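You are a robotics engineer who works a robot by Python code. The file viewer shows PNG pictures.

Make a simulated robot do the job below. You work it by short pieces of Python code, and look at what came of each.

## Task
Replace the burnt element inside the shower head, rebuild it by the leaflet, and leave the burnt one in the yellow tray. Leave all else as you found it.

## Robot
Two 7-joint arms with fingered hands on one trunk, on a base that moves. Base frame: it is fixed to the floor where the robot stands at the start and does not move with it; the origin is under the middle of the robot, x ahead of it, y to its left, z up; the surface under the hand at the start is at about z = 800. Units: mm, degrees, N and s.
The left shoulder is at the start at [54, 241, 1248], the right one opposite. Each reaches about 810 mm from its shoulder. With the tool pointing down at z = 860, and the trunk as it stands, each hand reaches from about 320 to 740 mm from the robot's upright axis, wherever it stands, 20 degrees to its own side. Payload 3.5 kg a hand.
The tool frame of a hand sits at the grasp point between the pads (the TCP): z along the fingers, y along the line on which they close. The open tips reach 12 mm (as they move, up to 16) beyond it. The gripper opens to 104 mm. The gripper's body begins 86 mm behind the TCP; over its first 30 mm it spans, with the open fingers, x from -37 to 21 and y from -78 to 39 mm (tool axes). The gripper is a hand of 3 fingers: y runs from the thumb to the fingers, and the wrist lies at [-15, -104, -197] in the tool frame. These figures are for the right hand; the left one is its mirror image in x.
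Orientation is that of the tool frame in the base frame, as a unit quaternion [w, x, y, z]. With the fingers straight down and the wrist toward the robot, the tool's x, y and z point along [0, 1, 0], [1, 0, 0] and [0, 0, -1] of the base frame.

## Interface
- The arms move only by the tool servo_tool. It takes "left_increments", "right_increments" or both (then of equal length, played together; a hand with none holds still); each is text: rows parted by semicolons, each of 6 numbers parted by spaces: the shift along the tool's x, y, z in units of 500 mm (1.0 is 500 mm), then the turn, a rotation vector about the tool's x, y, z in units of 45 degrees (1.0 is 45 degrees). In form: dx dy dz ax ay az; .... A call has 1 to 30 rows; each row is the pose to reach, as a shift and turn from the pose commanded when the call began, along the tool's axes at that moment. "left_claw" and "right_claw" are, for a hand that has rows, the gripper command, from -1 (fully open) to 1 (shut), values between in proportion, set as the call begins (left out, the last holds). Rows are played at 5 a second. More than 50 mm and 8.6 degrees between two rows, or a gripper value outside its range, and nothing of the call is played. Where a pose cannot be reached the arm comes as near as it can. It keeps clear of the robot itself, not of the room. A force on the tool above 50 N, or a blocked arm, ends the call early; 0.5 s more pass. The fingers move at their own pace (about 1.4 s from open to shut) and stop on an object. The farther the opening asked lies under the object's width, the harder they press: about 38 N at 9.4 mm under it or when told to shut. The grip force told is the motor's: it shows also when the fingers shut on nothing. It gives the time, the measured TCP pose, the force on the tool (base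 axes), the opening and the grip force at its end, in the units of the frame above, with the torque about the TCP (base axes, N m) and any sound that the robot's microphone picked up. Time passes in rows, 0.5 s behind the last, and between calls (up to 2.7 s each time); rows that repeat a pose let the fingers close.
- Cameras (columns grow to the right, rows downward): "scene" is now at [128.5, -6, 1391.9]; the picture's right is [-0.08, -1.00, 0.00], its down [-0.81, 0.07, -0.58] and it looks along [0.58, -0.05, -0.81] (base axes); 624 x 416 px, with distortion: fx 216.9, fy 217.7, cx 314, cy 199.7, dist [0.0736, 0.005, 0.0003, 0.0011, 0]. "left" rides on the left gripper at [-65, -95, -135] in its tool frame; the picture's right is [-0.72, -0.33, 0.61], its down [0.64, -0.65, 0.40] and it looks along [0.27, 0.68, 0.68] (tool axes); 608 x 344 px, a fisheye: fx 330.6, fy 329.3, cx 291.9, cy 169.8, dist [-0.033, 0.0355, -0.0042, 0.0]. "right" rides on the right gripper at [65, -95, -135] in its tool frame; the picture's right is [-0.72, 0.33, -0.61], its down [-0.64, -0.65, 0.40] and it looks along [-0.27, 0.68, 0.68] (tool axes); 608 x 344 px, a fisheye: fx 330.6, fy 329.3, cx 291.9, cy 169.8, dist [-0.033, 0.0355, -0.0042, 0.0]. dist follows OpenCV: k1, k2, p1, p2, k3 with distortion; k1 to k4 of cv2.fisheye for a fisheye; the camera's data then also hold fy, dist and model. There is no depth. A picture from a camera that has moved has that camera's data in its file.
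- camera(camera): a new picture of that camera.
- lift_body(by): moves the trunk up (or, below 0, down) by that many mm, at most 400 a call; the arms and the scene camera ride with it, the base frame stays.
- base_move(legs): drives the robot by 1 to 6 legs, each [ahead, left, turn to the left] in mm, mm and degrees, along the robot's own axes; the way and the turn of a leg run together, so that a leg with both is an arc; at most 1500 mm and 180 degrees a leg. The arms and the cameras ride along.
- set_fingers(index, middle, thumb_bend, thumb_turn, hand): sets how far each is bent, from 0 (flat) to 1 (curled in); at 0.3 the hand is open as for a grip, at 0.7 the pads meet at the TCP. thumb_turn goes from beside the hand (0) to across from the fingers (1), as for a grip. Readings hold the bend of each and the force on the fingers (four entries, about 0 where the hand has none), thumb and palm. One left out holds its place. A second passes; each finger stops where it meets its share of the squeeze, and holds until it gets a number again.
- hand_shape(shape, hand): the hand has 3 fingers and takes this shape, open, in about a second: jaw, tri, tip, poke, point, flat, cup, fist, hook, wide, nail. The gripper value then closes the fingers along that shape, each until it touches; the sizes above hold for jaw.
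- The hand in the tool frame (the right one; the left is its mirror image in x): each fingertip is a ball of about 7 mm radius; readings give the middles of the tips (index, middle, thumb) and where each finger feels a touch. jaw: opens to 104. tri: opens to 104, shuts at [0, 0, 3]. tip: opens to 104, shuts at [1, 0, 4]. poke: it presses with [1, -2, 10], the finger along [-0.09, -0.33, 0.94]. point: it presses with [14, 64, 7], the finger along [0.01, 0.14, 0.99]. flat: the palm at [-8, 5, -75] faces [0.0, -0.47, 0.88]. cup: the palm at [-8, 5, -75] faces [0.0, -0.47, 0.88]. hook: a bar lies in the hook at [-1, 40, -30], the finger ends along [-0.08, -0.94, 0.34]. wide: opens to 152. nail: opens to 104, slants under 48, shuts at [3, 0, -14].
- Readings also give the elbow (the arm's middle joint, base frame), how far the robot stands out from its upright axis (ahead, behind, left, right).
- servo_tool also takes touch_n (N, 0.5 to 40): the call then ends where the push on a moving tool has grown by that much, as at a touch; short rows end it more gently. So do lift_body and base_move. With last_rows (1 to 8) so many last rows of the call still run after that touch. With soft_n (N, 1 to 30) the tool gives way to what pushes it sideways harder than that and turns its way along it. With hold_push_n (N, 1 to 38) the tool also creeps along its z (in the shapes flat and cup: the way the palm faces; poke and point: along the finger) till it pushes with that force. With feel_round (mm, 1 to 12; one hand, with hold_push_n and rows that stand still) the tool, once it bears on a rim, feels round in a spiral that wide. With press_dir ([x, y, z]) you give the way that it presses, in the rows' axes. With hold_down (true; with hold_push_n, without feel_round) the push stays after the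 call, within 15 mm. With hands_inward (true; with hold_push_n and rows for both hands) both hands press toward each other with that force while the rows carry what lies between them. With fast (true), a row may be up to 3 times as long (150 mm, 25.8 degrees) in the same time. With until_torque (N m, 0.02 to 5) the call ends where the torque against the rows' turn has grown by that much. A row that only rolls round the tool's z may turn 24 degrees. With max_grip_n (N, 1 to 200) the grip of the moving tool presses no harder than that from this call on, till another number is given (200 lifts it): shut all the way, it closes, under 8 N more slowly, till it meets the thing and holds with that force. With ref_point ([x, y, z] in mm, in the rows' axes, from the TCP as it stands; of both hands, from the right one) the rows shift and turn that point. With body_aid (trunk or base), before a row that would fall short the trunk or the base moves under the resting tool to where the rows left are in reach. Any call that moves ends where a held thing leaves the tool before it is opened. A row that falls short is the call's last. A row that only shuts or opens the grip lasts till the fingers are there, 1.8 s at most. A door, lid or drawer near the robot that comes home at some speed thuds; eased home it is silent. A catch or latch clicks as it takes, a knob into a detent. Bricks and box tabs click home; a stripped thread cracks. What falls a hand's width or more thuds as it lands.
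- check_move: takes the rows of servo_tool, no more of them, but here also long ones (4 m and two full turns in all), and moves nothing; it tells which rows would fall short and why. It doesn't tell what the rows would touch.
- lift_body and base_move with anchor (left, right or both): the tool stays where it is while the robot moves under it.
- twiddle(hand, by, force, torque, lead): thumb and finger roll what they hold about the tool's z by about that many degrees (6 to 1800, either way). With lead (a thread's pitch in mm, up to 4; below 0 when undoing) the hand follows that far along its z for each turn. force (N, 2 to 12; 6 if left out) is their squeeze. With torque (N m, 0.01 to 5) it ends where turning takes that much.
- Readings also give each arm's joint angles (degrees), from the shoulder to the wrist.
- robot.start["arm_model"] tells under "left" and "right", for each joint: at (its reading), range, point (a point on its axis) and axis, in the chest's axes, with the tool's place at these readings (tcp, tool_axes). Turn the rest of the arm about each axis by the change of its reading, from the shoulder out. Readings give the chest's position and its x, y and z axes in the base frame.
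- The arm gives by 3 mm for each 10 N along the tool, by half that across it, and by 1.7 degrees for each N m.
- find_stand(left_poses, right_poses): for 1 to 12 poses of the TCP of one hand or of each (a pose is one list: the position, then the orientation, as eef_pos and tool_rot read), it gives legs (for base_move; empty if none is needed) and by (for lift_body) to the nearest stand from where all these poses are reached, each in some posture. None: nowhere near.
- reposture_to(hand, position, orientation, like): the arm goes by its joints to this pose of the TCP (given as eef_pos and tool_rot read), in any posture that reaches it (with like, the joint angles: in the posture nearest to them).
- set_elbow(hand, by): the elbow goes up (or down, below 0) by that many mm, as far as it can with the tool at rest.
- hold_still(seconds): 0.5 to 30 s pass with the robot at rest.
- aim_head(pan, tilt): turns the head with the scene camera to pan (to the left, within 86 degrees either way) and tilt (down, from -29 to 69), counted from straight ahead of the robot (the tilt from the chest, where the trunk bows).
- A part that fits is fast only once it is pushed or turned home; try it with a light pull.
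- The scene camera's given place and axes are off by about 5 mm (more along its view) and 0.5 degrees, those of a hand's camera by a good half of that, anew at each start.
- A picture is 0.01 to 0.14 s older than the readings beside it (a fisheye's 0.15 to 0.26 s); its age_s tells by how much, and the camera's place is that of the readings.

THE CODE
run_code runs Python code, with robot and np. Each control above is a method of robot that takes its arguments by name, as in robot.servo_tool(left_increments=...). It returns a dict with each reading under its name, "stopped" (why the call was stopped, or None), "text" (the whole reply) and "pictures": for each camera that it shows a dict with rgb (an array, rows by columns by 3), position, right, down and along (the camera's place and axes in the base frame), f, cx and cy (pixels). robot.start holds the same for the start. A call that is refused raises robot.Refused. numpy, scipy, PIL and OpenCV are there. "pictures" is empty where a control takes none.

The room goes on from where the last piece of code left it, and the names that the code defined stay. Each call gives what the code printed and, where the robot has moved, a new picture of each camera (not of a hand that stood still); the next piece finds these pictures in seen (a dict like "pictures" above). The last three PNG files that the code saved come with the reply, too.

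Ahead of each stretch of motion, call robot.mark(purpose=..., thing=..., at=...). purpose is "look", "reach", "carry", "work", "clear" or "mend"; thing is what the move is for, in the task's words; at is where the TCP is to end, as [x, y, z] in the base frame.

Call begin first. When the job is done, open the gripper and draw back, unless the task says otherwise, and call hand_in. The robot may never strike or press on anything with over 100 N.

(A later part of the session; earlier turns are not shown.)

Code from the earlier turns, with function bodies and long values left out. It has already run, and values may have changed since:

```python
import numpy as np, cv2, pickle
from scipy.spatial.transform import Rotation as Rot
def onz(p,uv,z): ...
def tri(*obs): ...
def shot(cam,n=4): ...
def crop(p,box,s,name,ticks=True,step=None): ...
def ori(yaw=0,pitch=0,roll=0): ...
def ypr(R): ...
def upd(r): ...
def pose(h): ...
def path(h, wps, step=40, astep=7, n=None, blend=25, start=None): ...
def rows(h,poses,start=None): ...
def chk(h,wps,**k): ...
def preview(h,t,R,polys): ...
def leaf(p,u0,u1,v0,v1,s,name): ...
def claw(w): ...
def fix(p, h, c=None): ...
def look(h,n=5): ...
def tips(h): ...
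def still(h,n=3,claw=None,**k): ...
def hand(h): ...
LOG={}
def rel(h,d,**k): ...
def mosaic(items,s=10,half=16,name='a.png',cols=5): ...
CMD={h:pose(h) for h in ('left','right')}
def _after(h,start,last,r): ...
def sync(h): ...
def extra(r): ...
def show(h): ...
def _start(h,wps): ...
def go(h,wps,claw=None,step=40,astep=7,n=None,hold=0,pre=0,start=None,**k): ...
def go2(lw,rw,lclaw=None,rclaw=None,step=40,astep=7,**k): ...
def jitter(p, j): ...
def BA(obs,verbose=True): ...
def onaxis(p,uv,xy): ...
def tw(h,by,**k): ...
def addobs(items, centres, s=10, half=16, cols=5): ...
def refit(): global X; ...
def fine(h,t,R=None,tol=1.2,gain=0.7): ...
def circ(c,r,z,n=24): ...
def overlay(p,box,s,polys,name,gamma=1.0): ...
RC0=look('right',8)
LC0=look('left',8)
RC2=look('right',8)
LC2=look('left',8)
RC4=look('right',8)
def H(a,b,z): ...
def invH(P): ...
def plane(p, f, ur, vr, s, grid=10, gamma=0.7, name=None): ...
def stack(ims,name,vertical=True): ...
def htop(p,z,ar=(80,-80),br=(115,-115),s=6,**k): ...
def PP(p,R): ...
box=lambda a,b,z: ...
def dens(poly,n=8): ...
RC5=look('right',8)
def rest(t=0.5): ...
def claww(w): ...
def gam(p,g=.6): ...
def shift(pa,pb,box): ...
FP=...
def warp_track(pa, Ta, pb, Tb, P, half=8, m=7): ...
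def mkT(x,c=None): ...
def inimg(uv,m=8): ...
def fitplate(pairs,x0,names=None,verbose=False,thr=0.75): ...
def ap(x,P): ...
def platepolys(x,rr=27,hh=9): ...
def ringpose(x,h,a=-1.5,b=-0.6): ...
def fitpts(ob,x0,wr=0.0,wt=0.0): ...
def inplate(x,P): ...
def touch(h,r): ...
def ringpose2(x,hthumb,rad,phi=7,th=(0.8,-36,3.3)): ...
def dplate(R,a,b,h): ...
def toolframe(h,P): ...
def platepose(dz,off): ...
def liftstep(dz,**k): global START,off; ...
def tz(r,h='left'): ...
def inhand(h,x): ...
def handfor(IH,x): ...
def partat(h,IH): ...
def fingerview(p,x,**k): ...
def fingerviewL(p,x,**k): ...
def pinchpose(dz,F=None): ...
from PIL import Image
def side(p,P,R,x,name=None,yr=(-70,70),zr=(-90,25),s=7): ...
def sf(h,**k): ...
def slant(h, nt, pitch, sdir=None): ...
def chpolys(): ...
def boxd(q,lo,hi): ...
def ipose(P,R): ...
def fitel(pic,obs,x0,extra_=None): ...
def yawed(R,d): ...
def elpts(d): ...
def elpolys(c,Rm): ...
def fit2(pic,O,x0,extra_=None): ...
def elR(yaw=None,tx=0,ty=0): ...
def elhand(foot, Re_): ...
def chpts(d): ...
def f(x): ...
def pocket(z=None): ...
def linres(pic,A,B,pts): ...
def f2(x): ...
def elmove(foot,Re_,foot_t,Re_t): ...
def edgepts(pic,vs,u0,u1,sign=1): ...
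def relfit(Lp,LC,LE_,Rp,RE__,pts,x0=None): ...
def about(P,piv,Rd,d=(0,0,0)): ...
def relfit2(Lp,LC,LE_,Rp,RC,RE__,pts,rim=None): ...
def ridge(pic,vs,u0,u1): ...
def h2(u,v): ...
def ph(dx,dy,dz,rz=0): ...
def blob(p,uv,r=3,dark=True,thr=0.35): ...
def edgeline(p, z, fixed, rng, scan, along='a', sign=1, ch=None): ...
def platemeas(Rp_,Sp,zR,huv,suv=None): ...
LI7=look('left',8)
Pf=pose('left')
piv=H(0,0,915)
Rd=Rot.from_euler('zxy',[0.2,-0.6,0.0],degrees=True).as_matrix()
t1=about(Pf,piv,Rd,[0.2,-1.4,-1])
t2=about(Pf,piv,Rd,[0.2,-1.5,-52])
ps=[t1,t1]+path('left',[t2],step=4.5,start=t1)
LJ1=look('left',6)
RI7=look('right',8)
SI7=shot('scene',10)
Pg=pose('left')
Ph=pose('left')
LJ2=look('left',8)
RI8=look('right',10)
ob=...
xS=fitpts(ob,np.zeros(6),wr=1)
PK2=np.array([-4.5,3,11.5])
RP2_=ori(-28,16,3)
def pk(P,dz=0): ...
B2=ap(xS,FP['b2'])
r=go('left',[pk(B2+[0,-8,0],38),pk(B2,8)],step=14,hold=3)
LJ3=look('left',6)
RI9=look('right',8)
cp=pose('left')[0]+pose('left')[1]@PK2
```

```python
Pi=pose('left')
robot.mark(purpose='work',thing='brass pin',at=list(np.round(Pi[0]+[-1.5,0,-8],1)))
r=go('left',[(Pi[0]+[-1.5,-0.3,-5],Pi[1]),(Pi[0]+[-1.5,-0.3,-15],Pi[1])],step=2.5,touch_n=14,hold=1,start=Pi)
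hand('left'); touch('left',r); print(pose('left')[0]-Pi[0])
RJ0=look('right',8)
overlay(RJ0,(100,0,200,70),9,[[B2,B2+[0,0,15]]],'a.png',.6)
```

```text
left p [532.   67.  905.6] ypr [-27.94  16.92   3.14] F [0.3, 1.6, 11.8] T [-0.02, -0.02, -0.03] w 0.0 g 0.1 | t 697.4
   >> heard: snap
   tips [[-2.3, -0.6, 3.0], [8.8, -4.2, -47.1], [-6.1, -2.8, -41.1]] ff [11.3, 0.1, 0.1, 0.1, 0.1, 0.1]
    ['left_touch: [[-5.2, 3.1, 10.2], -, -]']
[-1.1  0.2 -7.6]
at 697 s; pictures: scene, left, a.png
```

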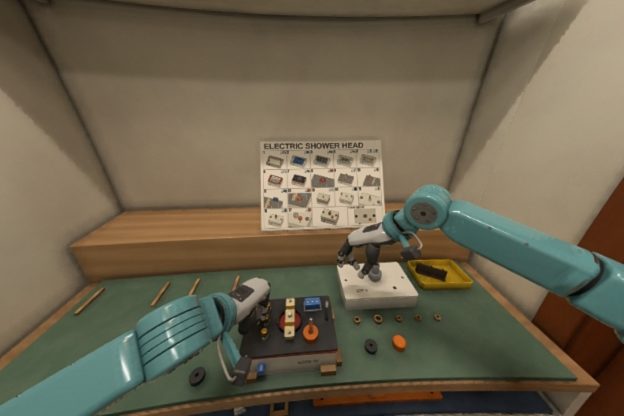

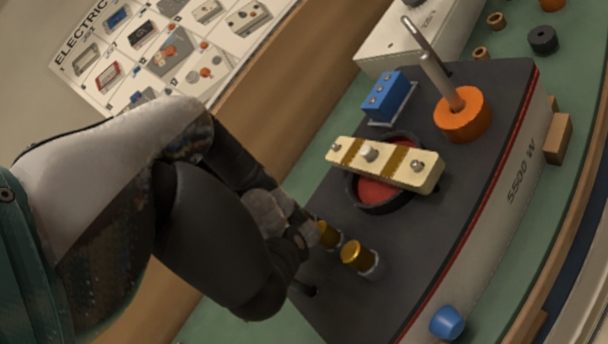

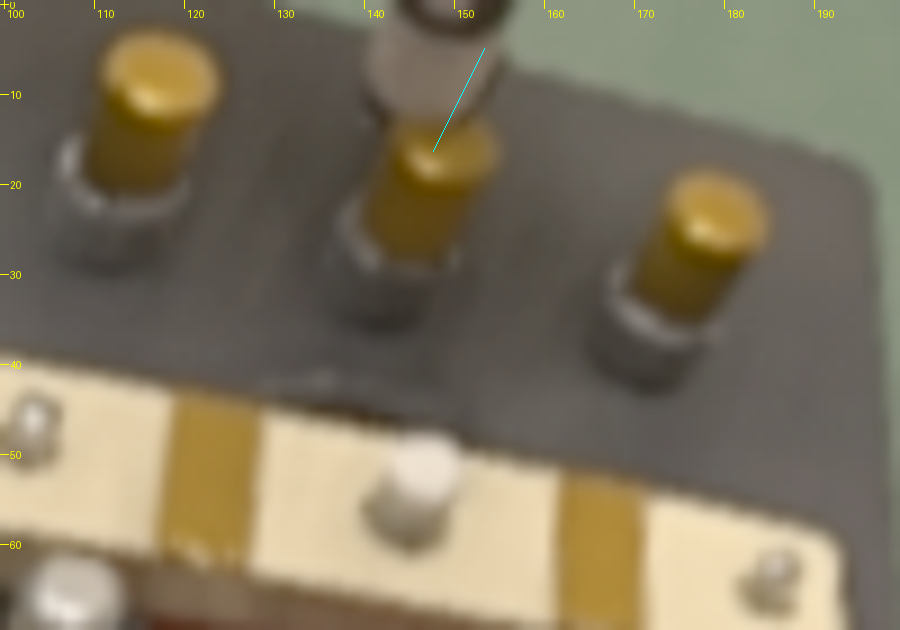

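```python
def press(P,thing,via=None,n=12):
    p,R=pose('left'); w=[(p+[0,0,12],R)]+(via or [])+[pk(P,12),pk(P,5)]
    robot.mark(purpose='reach',thing=thing,at=list(np.round(pk(P,5)[0],1)))
    r=go('left',w,step=13)
    if r['stopped']: return r
    robot.mark(purpose='work',thing=thing,at=list(np.round(pk(P,0)[0],1)))
    r=go('left',[pk(P,-8)],step=3,touch_n=n,hold=1,start=CMD['left'])
    hand('left'); touch('left',r); p,R=pose('left'); print('   off',p+R@PK2-P); return r
r=press(ap(xS,FP['b1']),'brass pin')
r=press(ap(xS,FP['b3']),'brass pin')
S2p=ap(xS,FP['s2'])
chk('left',[pk([566,20,895],22),pk(S2p,20),pk(S2p,0)])
```

```text
left p [496.5  66.9 906.7] ypr [-27.89  15.53   3.29] F [-0.9, 1.3, 5.2] T [-0.02, 0.0, -0.01] w 0.0 g 0.1 | t 699.1
left p [498.6  67.5 906.9] ypr [-28.05  16.58   2.82] F [-0.7, -0.2, 1.7] T [-0.01, -0.03, 0.02] w 0.0 g 0.0 | t 700.9
   >> stopped in row 5 (left hand): the force on the tool changed by as much as was asked; the commanded pose now lies on the row's line, as far along as the tool got
   tips [[-2.8, 3.3, 3.4], [8.8, -4.2, -47.1], [-6.1, -2.8, -41.1]] ff [1.7, 0.0, 0.1, 0.0, 0.1, 0.1]
    ['left_touch: [[-4.3, 7.0, 12.0], -, -]']
   off [0.03 0.02 1.53]
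left p [561.4  64.9 907.9] ypr [-28.    15.95   2.91] F [0.4, -0.2, -1.2] T [0.0, -0.01, 0.0] w 0.0 g 0.2 | t 703.0
left p [562.4  64.  906.3] ypr [-28.13  16.52   2.99] F [-0.7, 1.0, 2.1] T [-0.02, 0.01, -0.03] w 0.0 g 0.1 | t 704.9
   >> stopped in row 7 (left hand): the force on the tool changed by as much as was asked; the commanded pose now lies on the row's line, as far along as the tool got
   tips [[-2.3, -0.9, 2.9], [8.8, -4.2, -47.1], [-6.1, -2.8, -41.1]] ff [2.0, 0.0, 0.1, 0.0, 0.1, 0.0]
    ['left_touch: [[-4.8, 2.3, 9.7], -, -]']
   off [-0.12 -0.96  0.74]
left every row is in reach
left fingertips at the last pose, as now bent (base frame): [[560.0, -42.0, 899.0], [550.0, -27.0, 947.0], [545.0, -41.0, 941.0]]
at 705 s; pictures: scene, left
```

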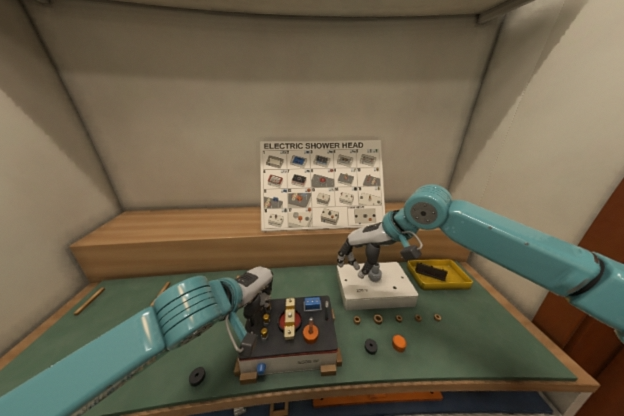

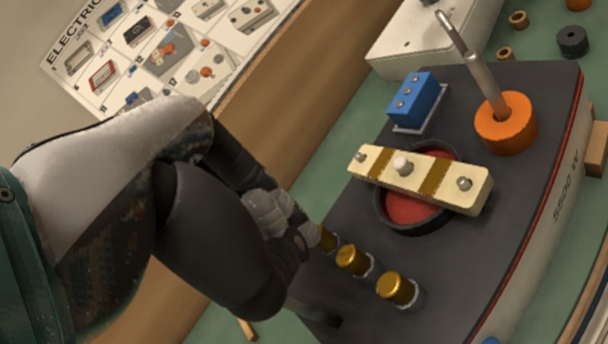

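```python
r=press(S2p,'terminal block',via=[pk([566,30,895],22),pk([566,-10,895],22)],n=13)
LJ4=look('left',6); RJ1=look('right',8)
crop(gam(RJ1,.6),(40,0,260,220),4.5,'a.png')
```

```text
left p [561.1 -40.9 907.7] ypr [-28.11  15.96   2.92] F [0.0, -0.5, -0.1] T [-0.02, -0.01, -0.02] w 0.0 g 0.1 | t 707.5
left p [562.9 -42.2 903.5] ypr [-28.2   17.02   2.7 ] F [-0.4, 0.0, 3.0] T [-0.01, -0.04, -0.03] w 0.0 g 0.0 | t 709.5
   >> stopped in row 7 (left hand): the force on the tool changed by as much as was asked; the commanded pose now lies on the row's line, as far along as the tool got
   tips [[-1.7, -0.1, 3.8], [8.8, -4.2, -47.1], [-6.1, -2.8, -41.1]] ff [2.6, 0.1, 0.0, 0.0, 0.0, 0.0]
    ['left_touch: [[-4.2, 3.3, 11.3], -, -]']
   off [ 1.83 -1.89  0.36]
at 709 s; pictures: scene, left, a.png
```

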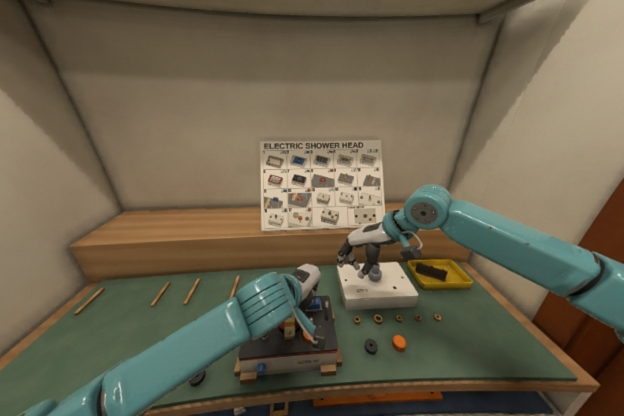

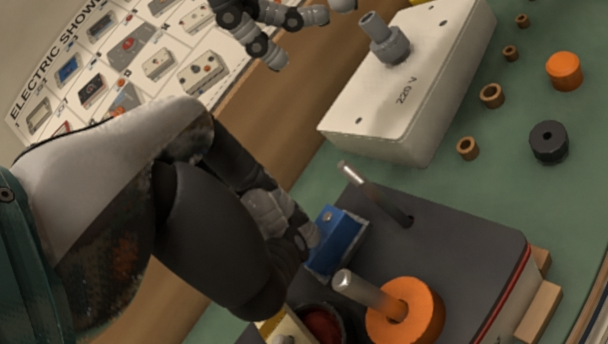

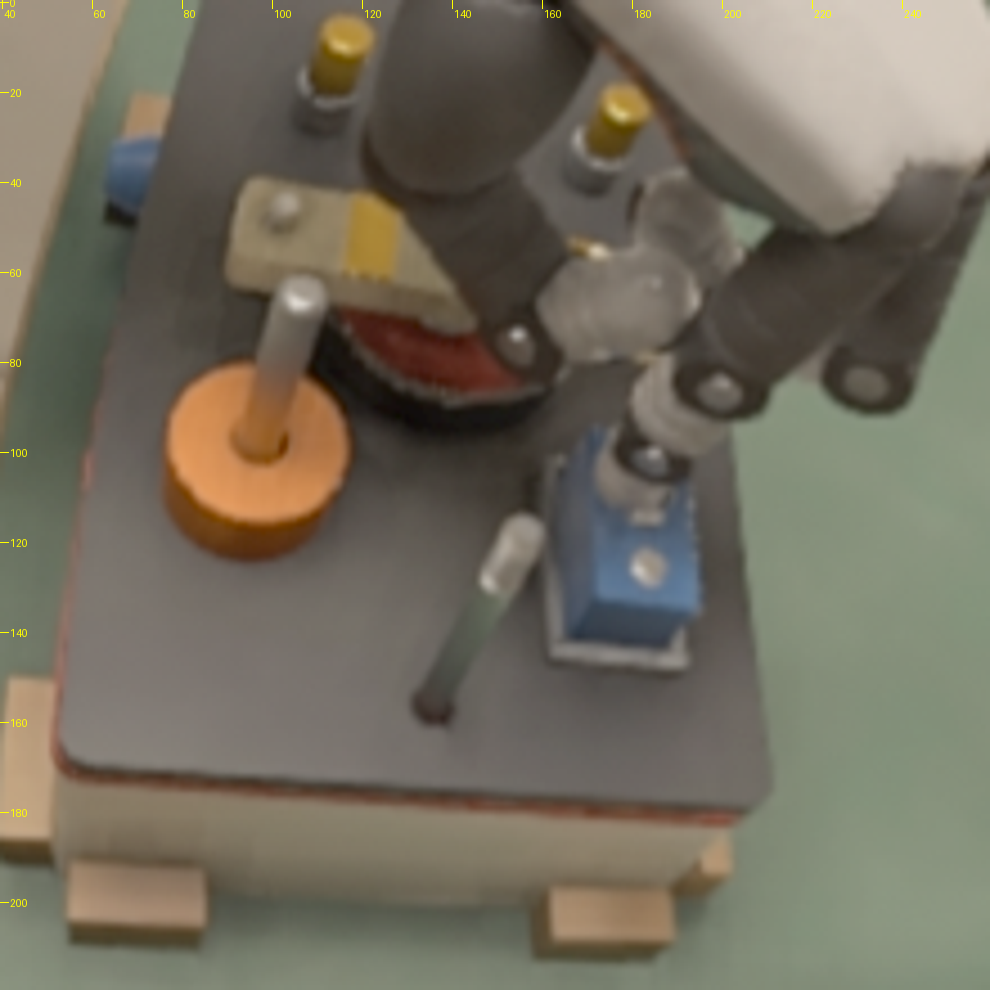

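```python
for k in ['cover_grip','cover_12','cover_put','cover_open']:
    v=LOG[k]; print(k,v[0],ypr(v[1]))
print(LOG['cover_tips'])
stack([stack([Image.fromarray(gam(RC0,.8)['rgb']).resize((912,516),Image.BICUBIC),Image.fromarray(gam(LC0,.8)['rgb']).resize((912,516),Image.BICUBIC)],'t.png',vertical=False) or Image.open('t.png').copy(),
       stack([Image.fromarray(gam(RC2,.8)['rgb']).resize((912,516),Image.BICUBIC),Image.fromarray(gam(LC2,.8)['rgb']).resize((912,516),Image.BICUBIC)],'t.png',vertical=False) or Image.open('t.png').copy()],'a.png')
for n in ['RC0','LC0','RC2','LC2','RC4','RC5']: print(n,globals()[n]['position'])
Rc_=ori(10.2,0,0)
chk('right',[(np.array([640,-225,950.]),Rc_),(np.array([658,-241.3,930.]),Rc_),(np.array([658,-241.3,872.]),Rc_),(np.array([650,-241,950.]),Rc_),(np.array([610,-215,1005.]),Rc_),(np.array([533.5,10.4,1005.]),Rc_),(np.array([533.5,10.4,934.]),Rc_)],step=48,astep=8)
```

```text
cover_grip [533.5  10.4 933.8] [10.14 -0.32  0.03]
cover_12 [534.   10.6 945.4] [10.23 -0.32  0.03]
cover_put [ 658.  -241.3  872. ] [10.23 -0.1  -0.23]
cover_open [ 658.  -241.2  871.9] [10.3  -0.28 -0.38]
[[7.0, 21.0, 3.2], [-10.8, 19.7, 3.8], [-0.1, -23.7, 3.0]]
RC0 [ 431.97   57.01 1068.42]
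LC0 [ 381.12  219.5  1098.46]
RC2 [ 430.66   58.11 1149.91]
LC2 [ 381.12  219.6  1098.36]
RC4 [ 555.87 -192.51 1006.92]
RC5 [ 555.97 -192.5  1006.92]
right right hand would fall short: row 18 (row 18: the arm would meet the other arm; short by 28.0 mm and 0.0 degrees; the last pose is in reach with the trunk moved by -100.0 mm; with body_aid the robot looks for a place from which the rows are in reach)
right fingertips at the last pose, as now bent (base frame): [[582.0, 26.0, 931.0], [549.0, 3.0, 931.0], [528.0, 19.0, 932.0]]
at 709 s; pictures: scene, t.png, a.png
```

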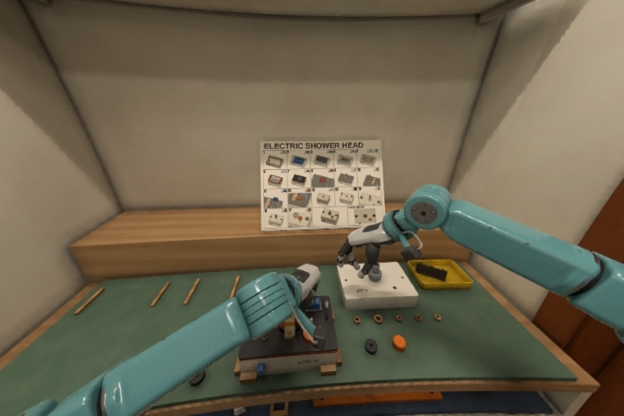

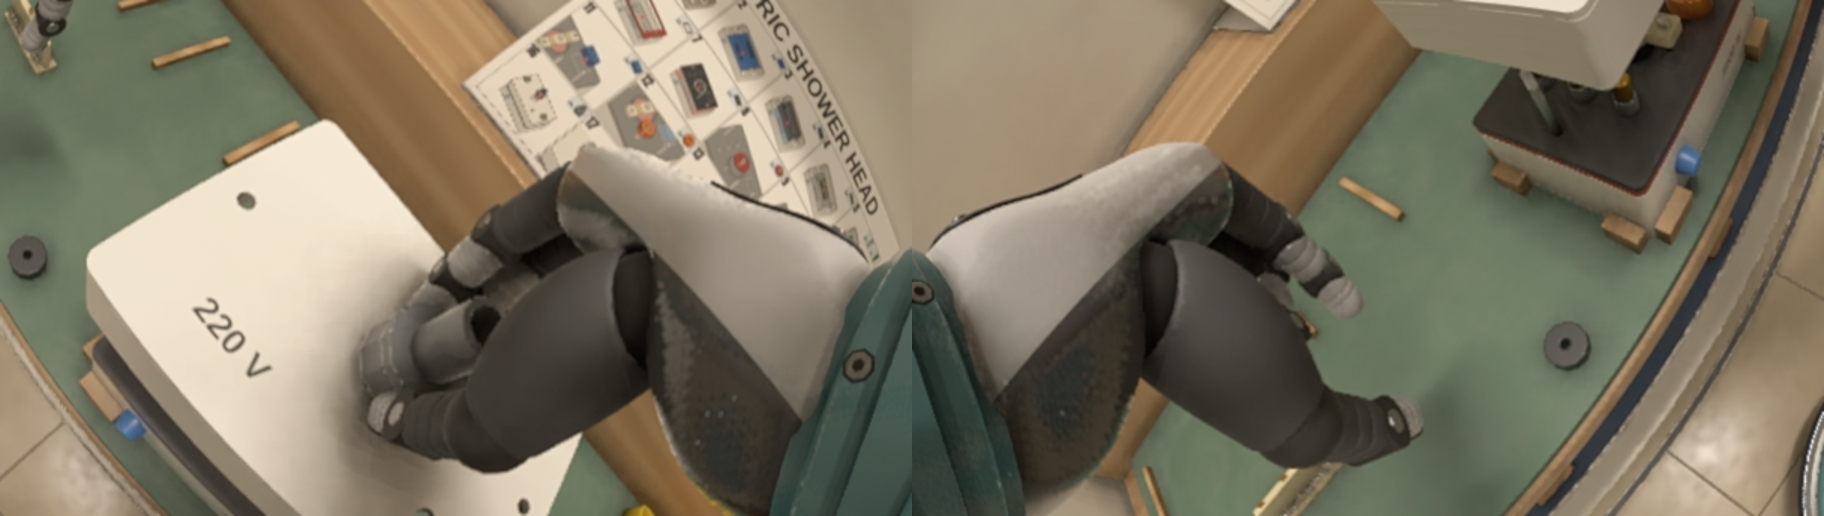

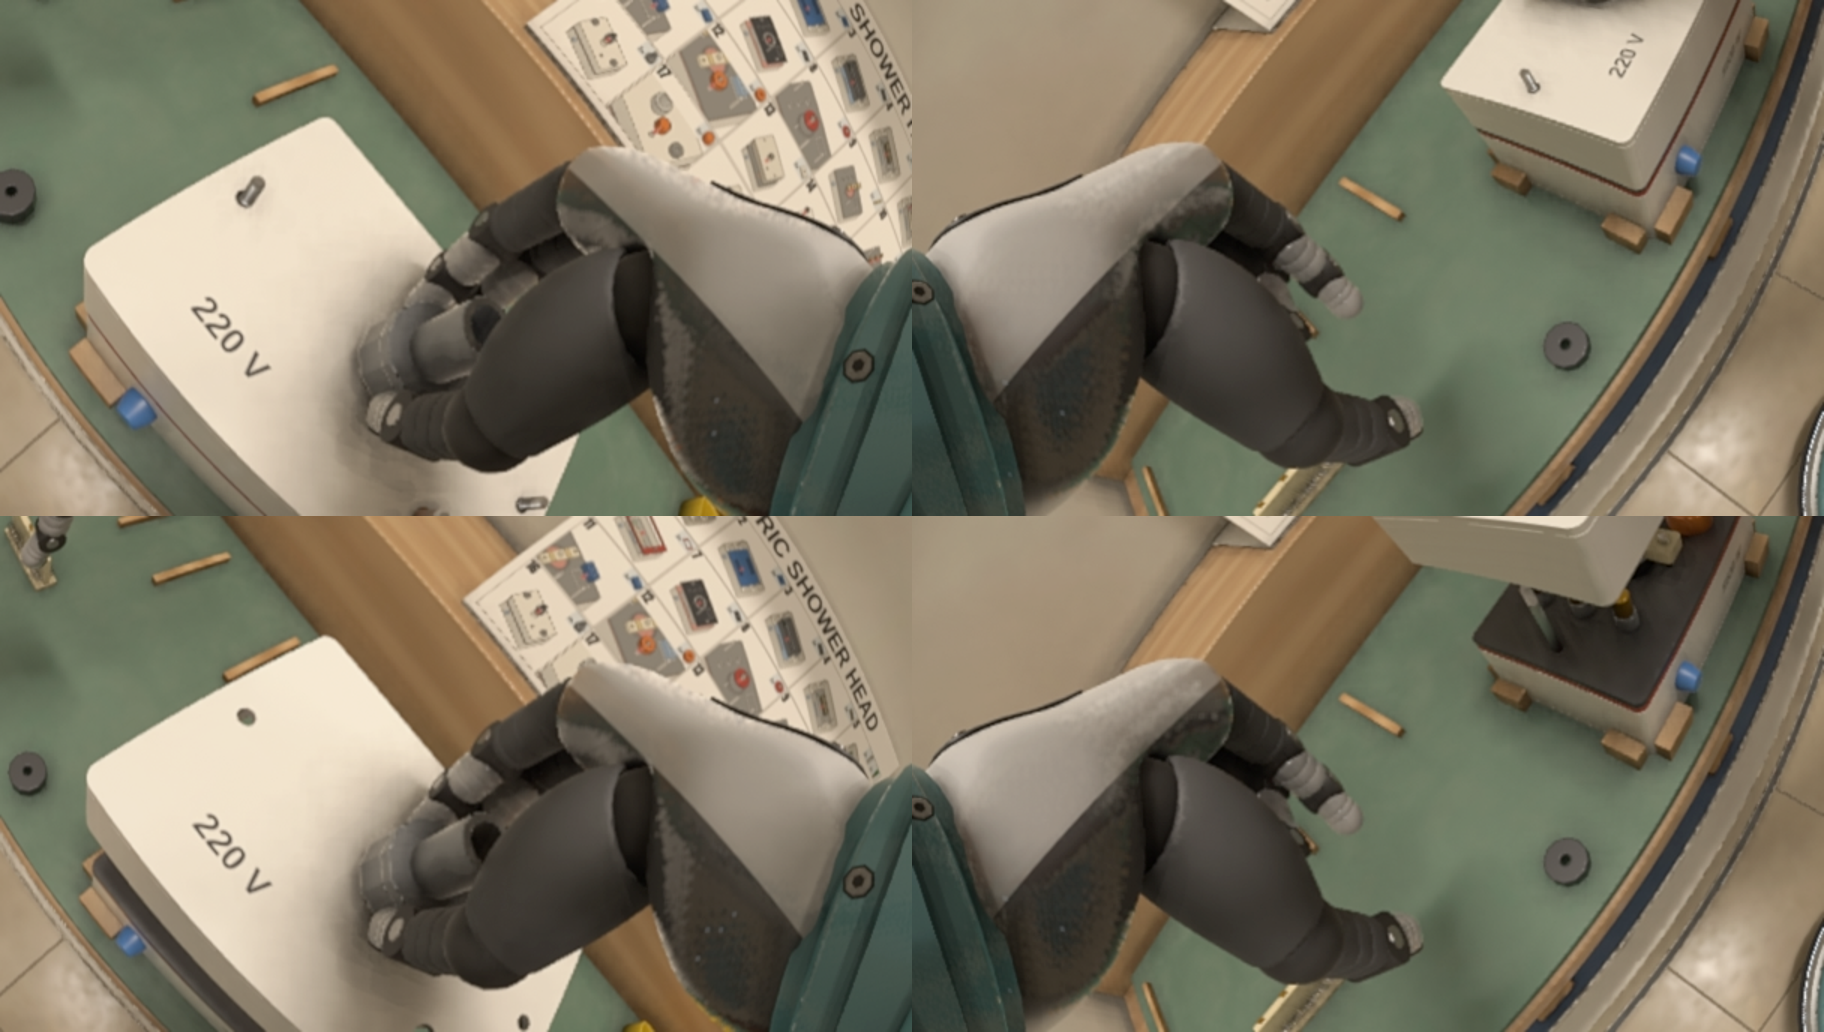

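```python
pl_,Rl_=pose('left'); pr_,Rr_=pose('right')
RO=ori(-42,0,0)
lw=[(pl_+[0,3,30],Rl_),(np.array([555,40,965.]),ori(-32,10,2)),(np.array([520,160,970.]),ori(-38,4,0)),(np.array([495,235,960.]),RO)]
rw=[(np.array([625,-212,955.]),ori(25,0,0)),(np.array([658,-241.5,925.]),Rc_)]
robot.mark(purpose='reach',thing='cover',at=[658,-241.5,872])
r=go2(lw,rw,rclaw=claw(64),step=32)
rest(0.5); show('right'); hand('right')
RK0=look('right',8); LK0=look('left',8); SK0=shot('scene',12)
Image.fromarray(gam(RK0,.8)['rgb']).resize((1216,688),Image.BICUBIC).save('a.png')
Image.fromarray(gam(LK0,.8)['rgb']).resize((1216,688),Image.BICUBIC).save('b.png')
Image.fromarray(gam(RC5,.8)['rgb']).resize((1216,688),Image.BICUBIC).save('c.png')
```

```text
left p [497.3 233.5 962. ] ypr [-41.84   0.06  -0.15] F [-0.1, -0.2, 0.1] T [-0.02, -0.01, -0.02] w 0.0 g 0.1 | t 712.4
right p [ 660.  -241.4  923.9] ypr [10.23  0.18  0.15] F [0.8, -0.6, 0.0] T [0.0, 0.0, 0.01] w 63.6 g 0.0 | t 712.4
right p [ 659.9 -241.2  924.1] ypr [10.23  0.18  0.15] F [-0.7, -0.8, 0.1] T [0.01, 0.02, 0.01] w 63.6 g 0.0 | t 712.9
   tips [[6.0, 39.8, 3.5], [-11.1, 38.5, 3.4], [0.1, -40.9, 3.0]] ff [0.0, 0.0, 0.0, 0.0, 0.1, 0.0]
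at 713 s; pictures: scene, right, left, a.png, b.png, c.png
```

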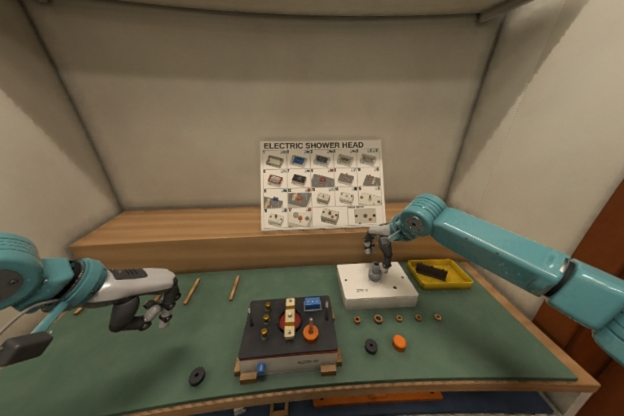

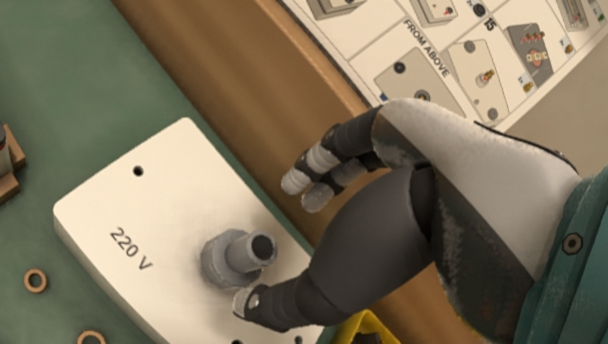

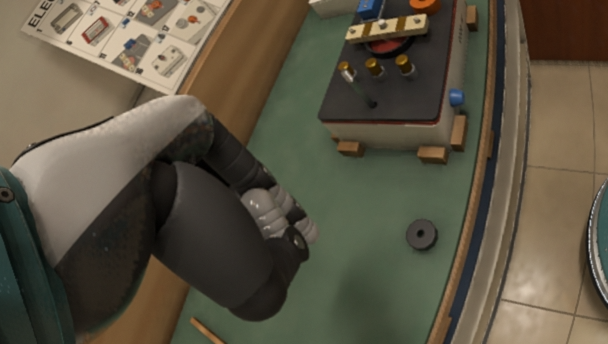

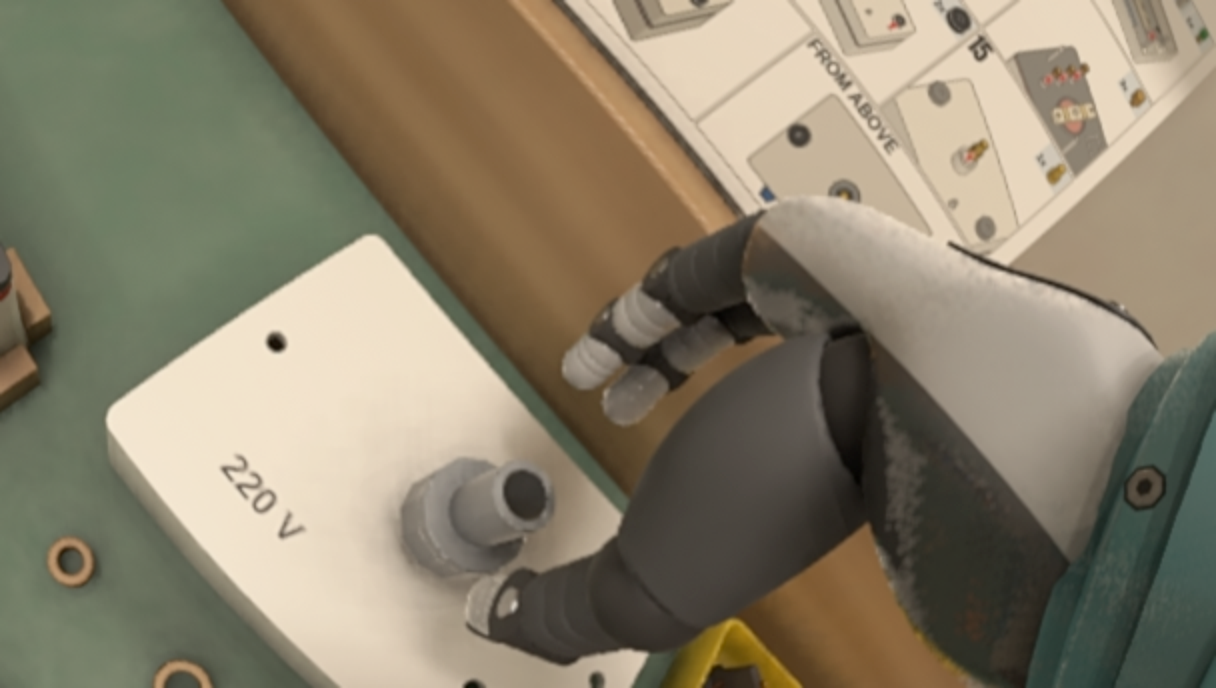

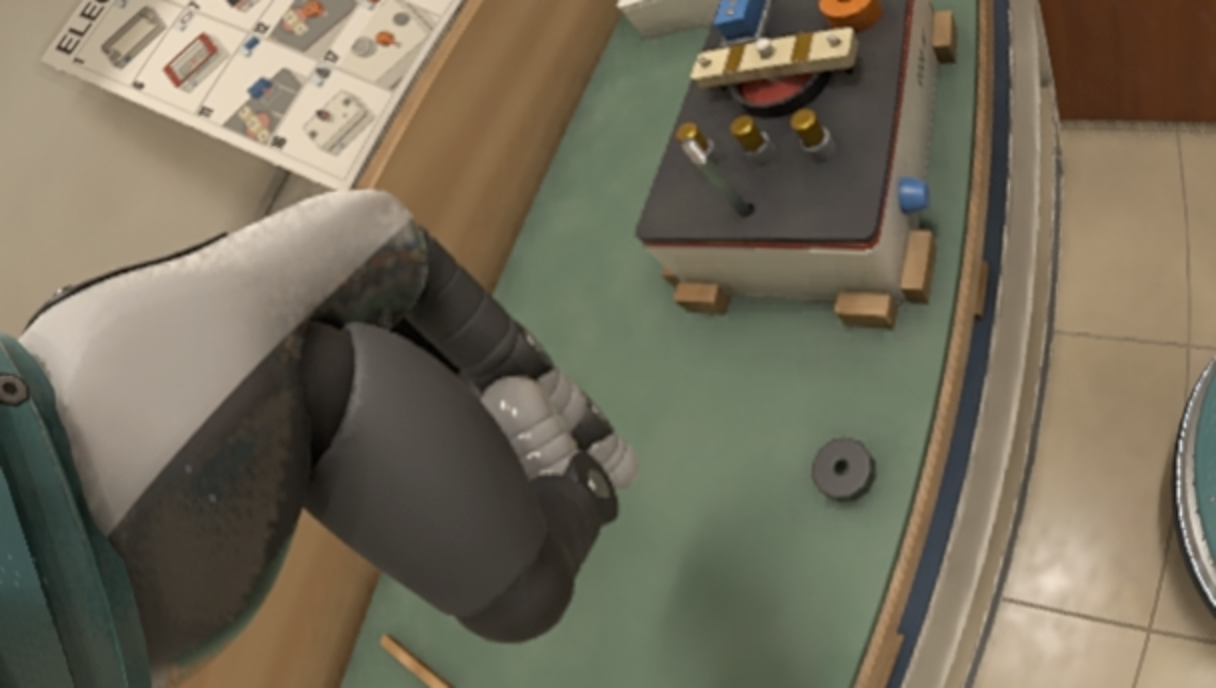

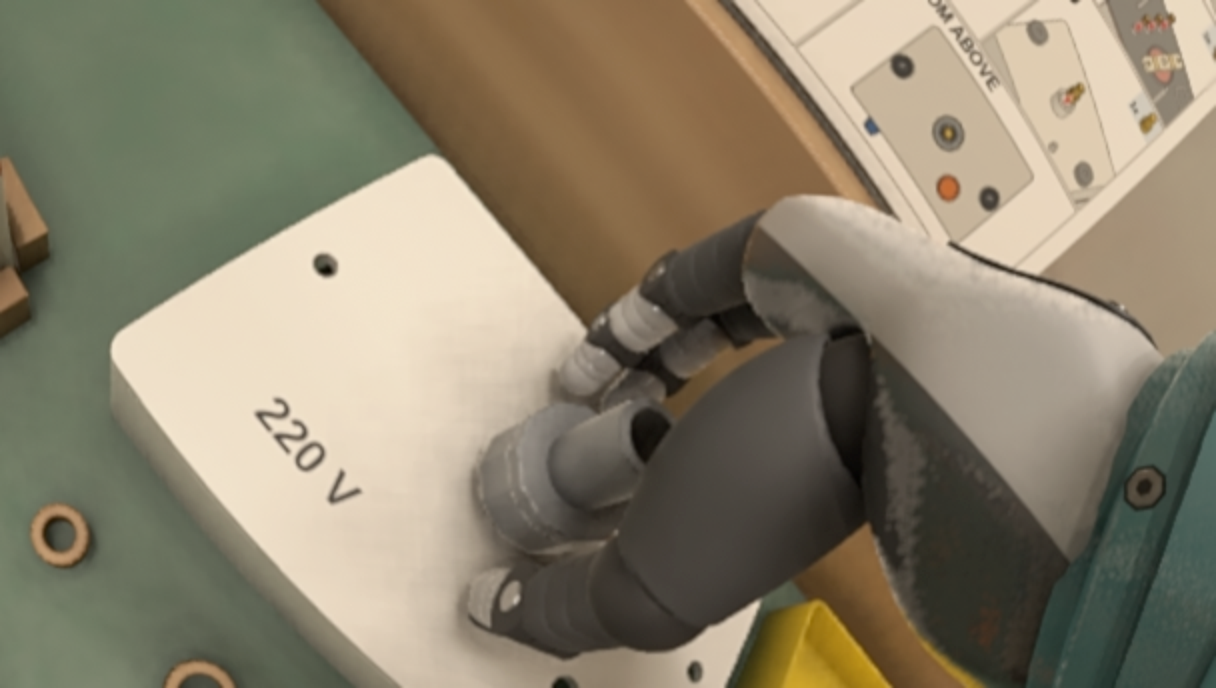

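```python
robot.mark(purpose='reach',thing='cover',at=[658,-241.3,872])
r=go('right',[(np.array([658,-241.3,872.]),Rc_)],step=12,hold=2)
RK1=look('right',6)
print([shift(RC5,RK1,b_) for b_ in [(150,122,176,145),(122,195,185,258),(338,325,358,343)]])
hLa=onz(RC5,(162.3,132.3),851); hLb=onz(RC5,np.array((162.3,132.3))+shift(RC5,RK1,(150,122,176,145))[:2],851); print('hand is off by',hLa-hLb)
```

```text
right p [ 656.9 -241.9  868.9] ypr [10.23 -0.43 -0.21] F [0.4, 0.4, 0.5] T [-0.01, -0.02, -0.02] w 63.6 g 0.0 | t 714.6
[[4.63, -4.86, 0.99], [4.69, -4.62, 0.96], [4.64, -3.24, 0.98]]
hand is off by [-4.66 -0.89  0.  ]
at 715 s; pictures: scene, right
```

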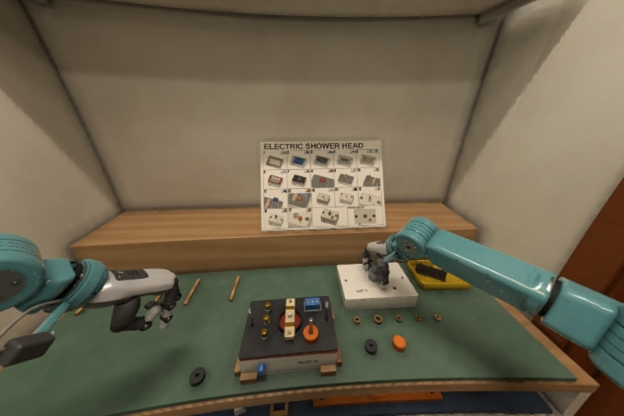

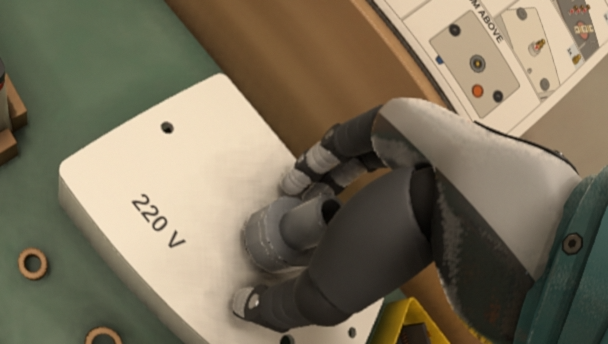

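```python
Pj=pose('right')
robot.mark(purpose='reach',thing='cover',at=[658.5,-241.3,871])
r=go('right',[(Pj[0]+[1.7,0.6,2],Rc_)],step=3,hold=6,claw=1.0,max_grip_n=25,start=Pj)
hand('right'); touch('right',r)
RK2=look('right',8)
print([shift(RC4,RK2,b_) for b_ in [(150,122,176,145),(122,195,185,258),(338,325,358,343)]])
print([shift(RC0,RK2,b_) for b_ in [(122,195,185,258)]])
```

```text
right p [ 659.5 -240.   873.5] ypr [10.14  0.09  0.07] F [0.3, 0.4, 0.3] T [0.01, -0.03, 0.01] w 28.0 g 18.9 | t 716.7
   tips [[6.4, 20.8, 3.7], [-11.6, 19.6, 4.6], [0.0, -24.2, 3.0]] ff [12.2, 4.9, 0.1, 0.0, 17.3, 0.1]
    ['right_touch: [[6.0, 16.4, 4.1], [-8.5, 15.0, 4.0], [0.0, -20.1, 3.3]]']
[[-1.21, 1.61, 0.99], [-0.51, 1.54, 0.95], [0.48, -0.42, 0.97]]
[[-0.49, 1.76, 0.96]]
at 717 s; pictures: scene, right
```

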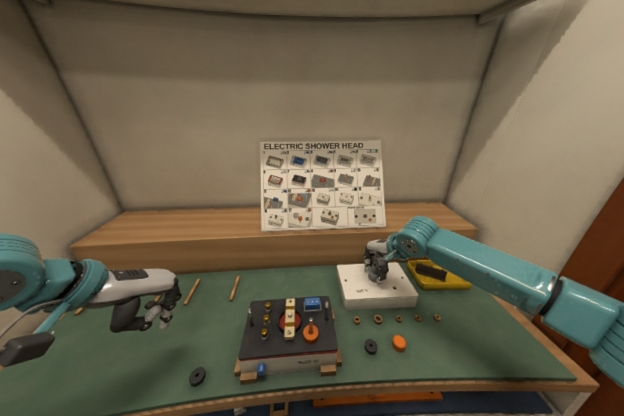

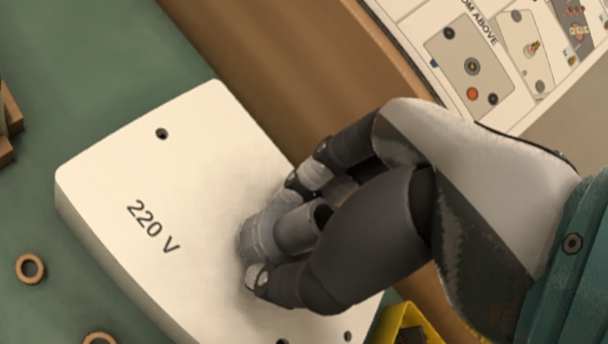

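```python
w=[(np.array([657,-240,905.]),Rc_),(np.array([625,-228,980.]),Rc_),(np.array([595,-190,1006.]),Rc_),(np.array([545,-30,1006.]),Rc_),(np.array([533.5,10.4,1002.]),Rc_)]
chk('right',w+[(np.array([533.5,10.4,934.]),Rc_)],step=45)
robot.mark(purpose='carry',thing='cover',at=[533.5,10.4,934])
r=go('right',w,step=26,hold=1)
hand('right'); touch('right',r)
RK3=look('right',6); LK1=look('left',6)
print([shift(RK2,RK3,b_) for b_ in [(150,122,176,145),(122,195,185,258),(338,325,358,343)]])
Image.fromarray(gam(LK1,.8)['rgb']).resize((1216,688),Image.BICUBIC).save('b.png')
```

```text
right every row is in reach
right fingertips at the last pose, as now bent (base frame): [[553.0, 19.0, 930.0], [554.0, 2.0, 930.0], [510.0, 5.0, 931.0]]
right p [ 534.8   10.1 1003.4] ypr [10.14  0.09  0.07] F [0.3, 1.0, -3.8] T [-0.04, 0.01, 0.02] w 24.9 g 24.7 | t 720.4
   tips [[4.5, 20.6, 4.8], [-11.9, 19.0, 4.0], [-1.0, -24.0, 2.7]] ff [16.8, 8.3, 0.0, 0.0, 24.6, 0.1]
    ['right_touch: [[4.2, 16.9, 4.3], [-9.9, 15.4, 4.4], [-0.6, -18.9, 2.8]]']
[[0.01, 1.49, 0.98], [0.71, 1.3, 0.96], [1.39, -0.38, 0.96]]
at 720 s; pictures: scene, right, b.png
```

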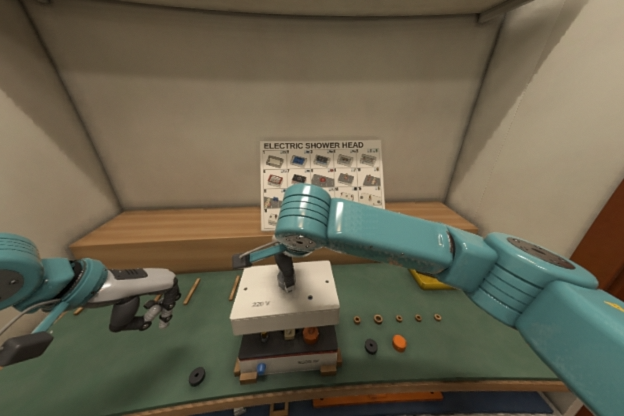

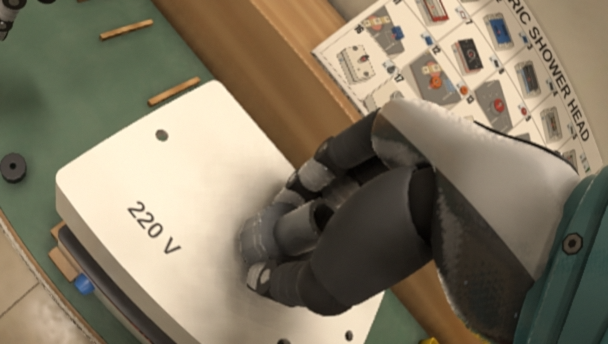

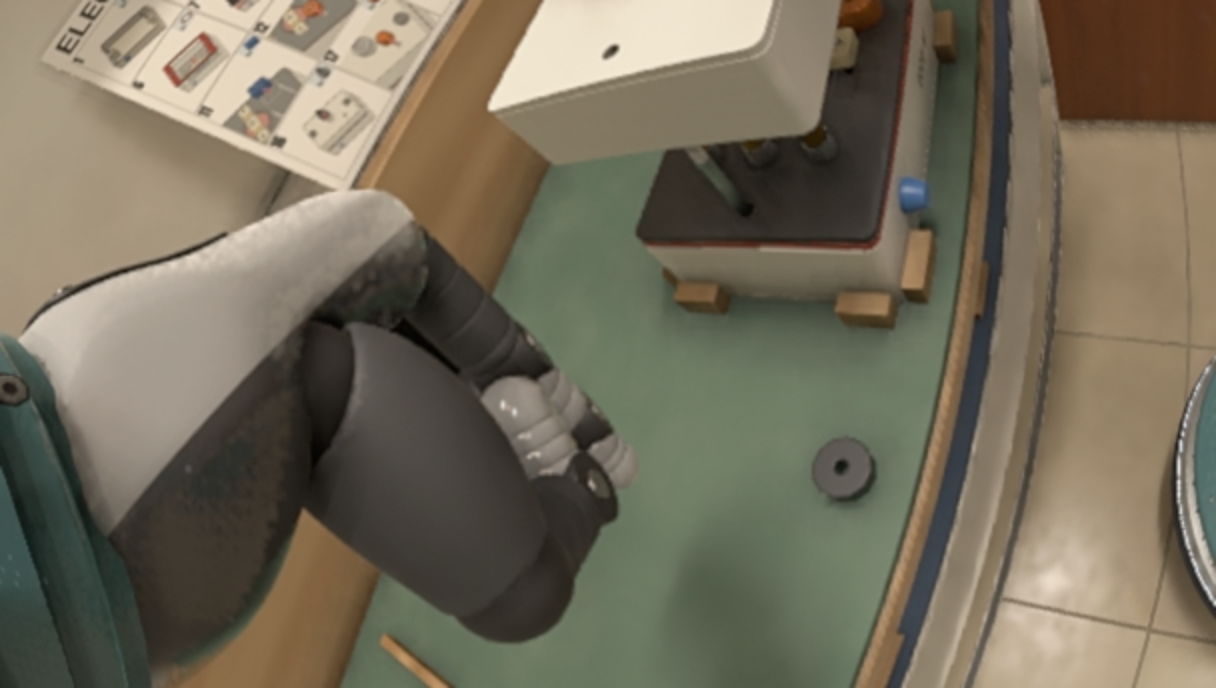

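```python
Pk=pose('right'); Rc2=ori(9.3,0,0)
robot.mark(purpose='carry',thing='cover',at=[533.5,10.4,957])
r=go('right',[(np.array([533.7,10.2,985.]),Rc2),(np.array([533.7,10.2,957.]),Rc2)],step=5,touch_n=2.5,hold=2,start=Pk)
hand('right'); touch('right',r)
RK4=look('right',8); LK2=look('left',10); SK1=shot('scene',14)
print([shift(RK3,RK4,b_) for b_ in [(150,122,176,145),(122,195,185,258),(338,325,358,343)]])
ims=[]
for pic in (LK0,LK2):
    crop(gam(pic,.8),(320,45,375,100),12,'t.png',step=5); ims.append(Image.open('t.png').copy())
stack(ims,'a.png',vertical=False)
ims=[]
for pic in (SK0,SK1):
    crop(gam(pic,.8),(238,288,338,328),14,'t.png',step=5); ims.append(Image.open('t.png').copy())
stack(ims,'b.png')
mosaic([('L',RK4,(161.3,135.3)),('R',RK4,(349,335.5)),('L0',RC0,(162.5,132.5)),('R0',RC0,(347.5,335.7))],s=12,half=14,name='c.png')
```

```text
right p [533.5  10.8 954.9] ypr [9.24 0.25 0.06] F [0.4, -0.7, -2.0] T [-0.01, 0.01, 0.0] w 24.9 g 24.9 | t 723.2
   tips [[4.5, 20.6, 4.8], [-11.9, 19.0, 4.0], [-1.0, -24.0, 2.7]] ff [16.8, 8.3, 0.1, 0.0, 24.4, 0.0]
    ['right_touch: [[4.5, 17.2, 4.1], [-9.5, 14.8, 4.6], [-0.8, -18.9, 2.4]]']
[[-0.32, 0.9, 0.99], [-0.07, 0.65, 0.98], [1.03, -0.02, 0.99]]
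at 723 s; pictures: scene, right, t.png, b.png, c.png
```

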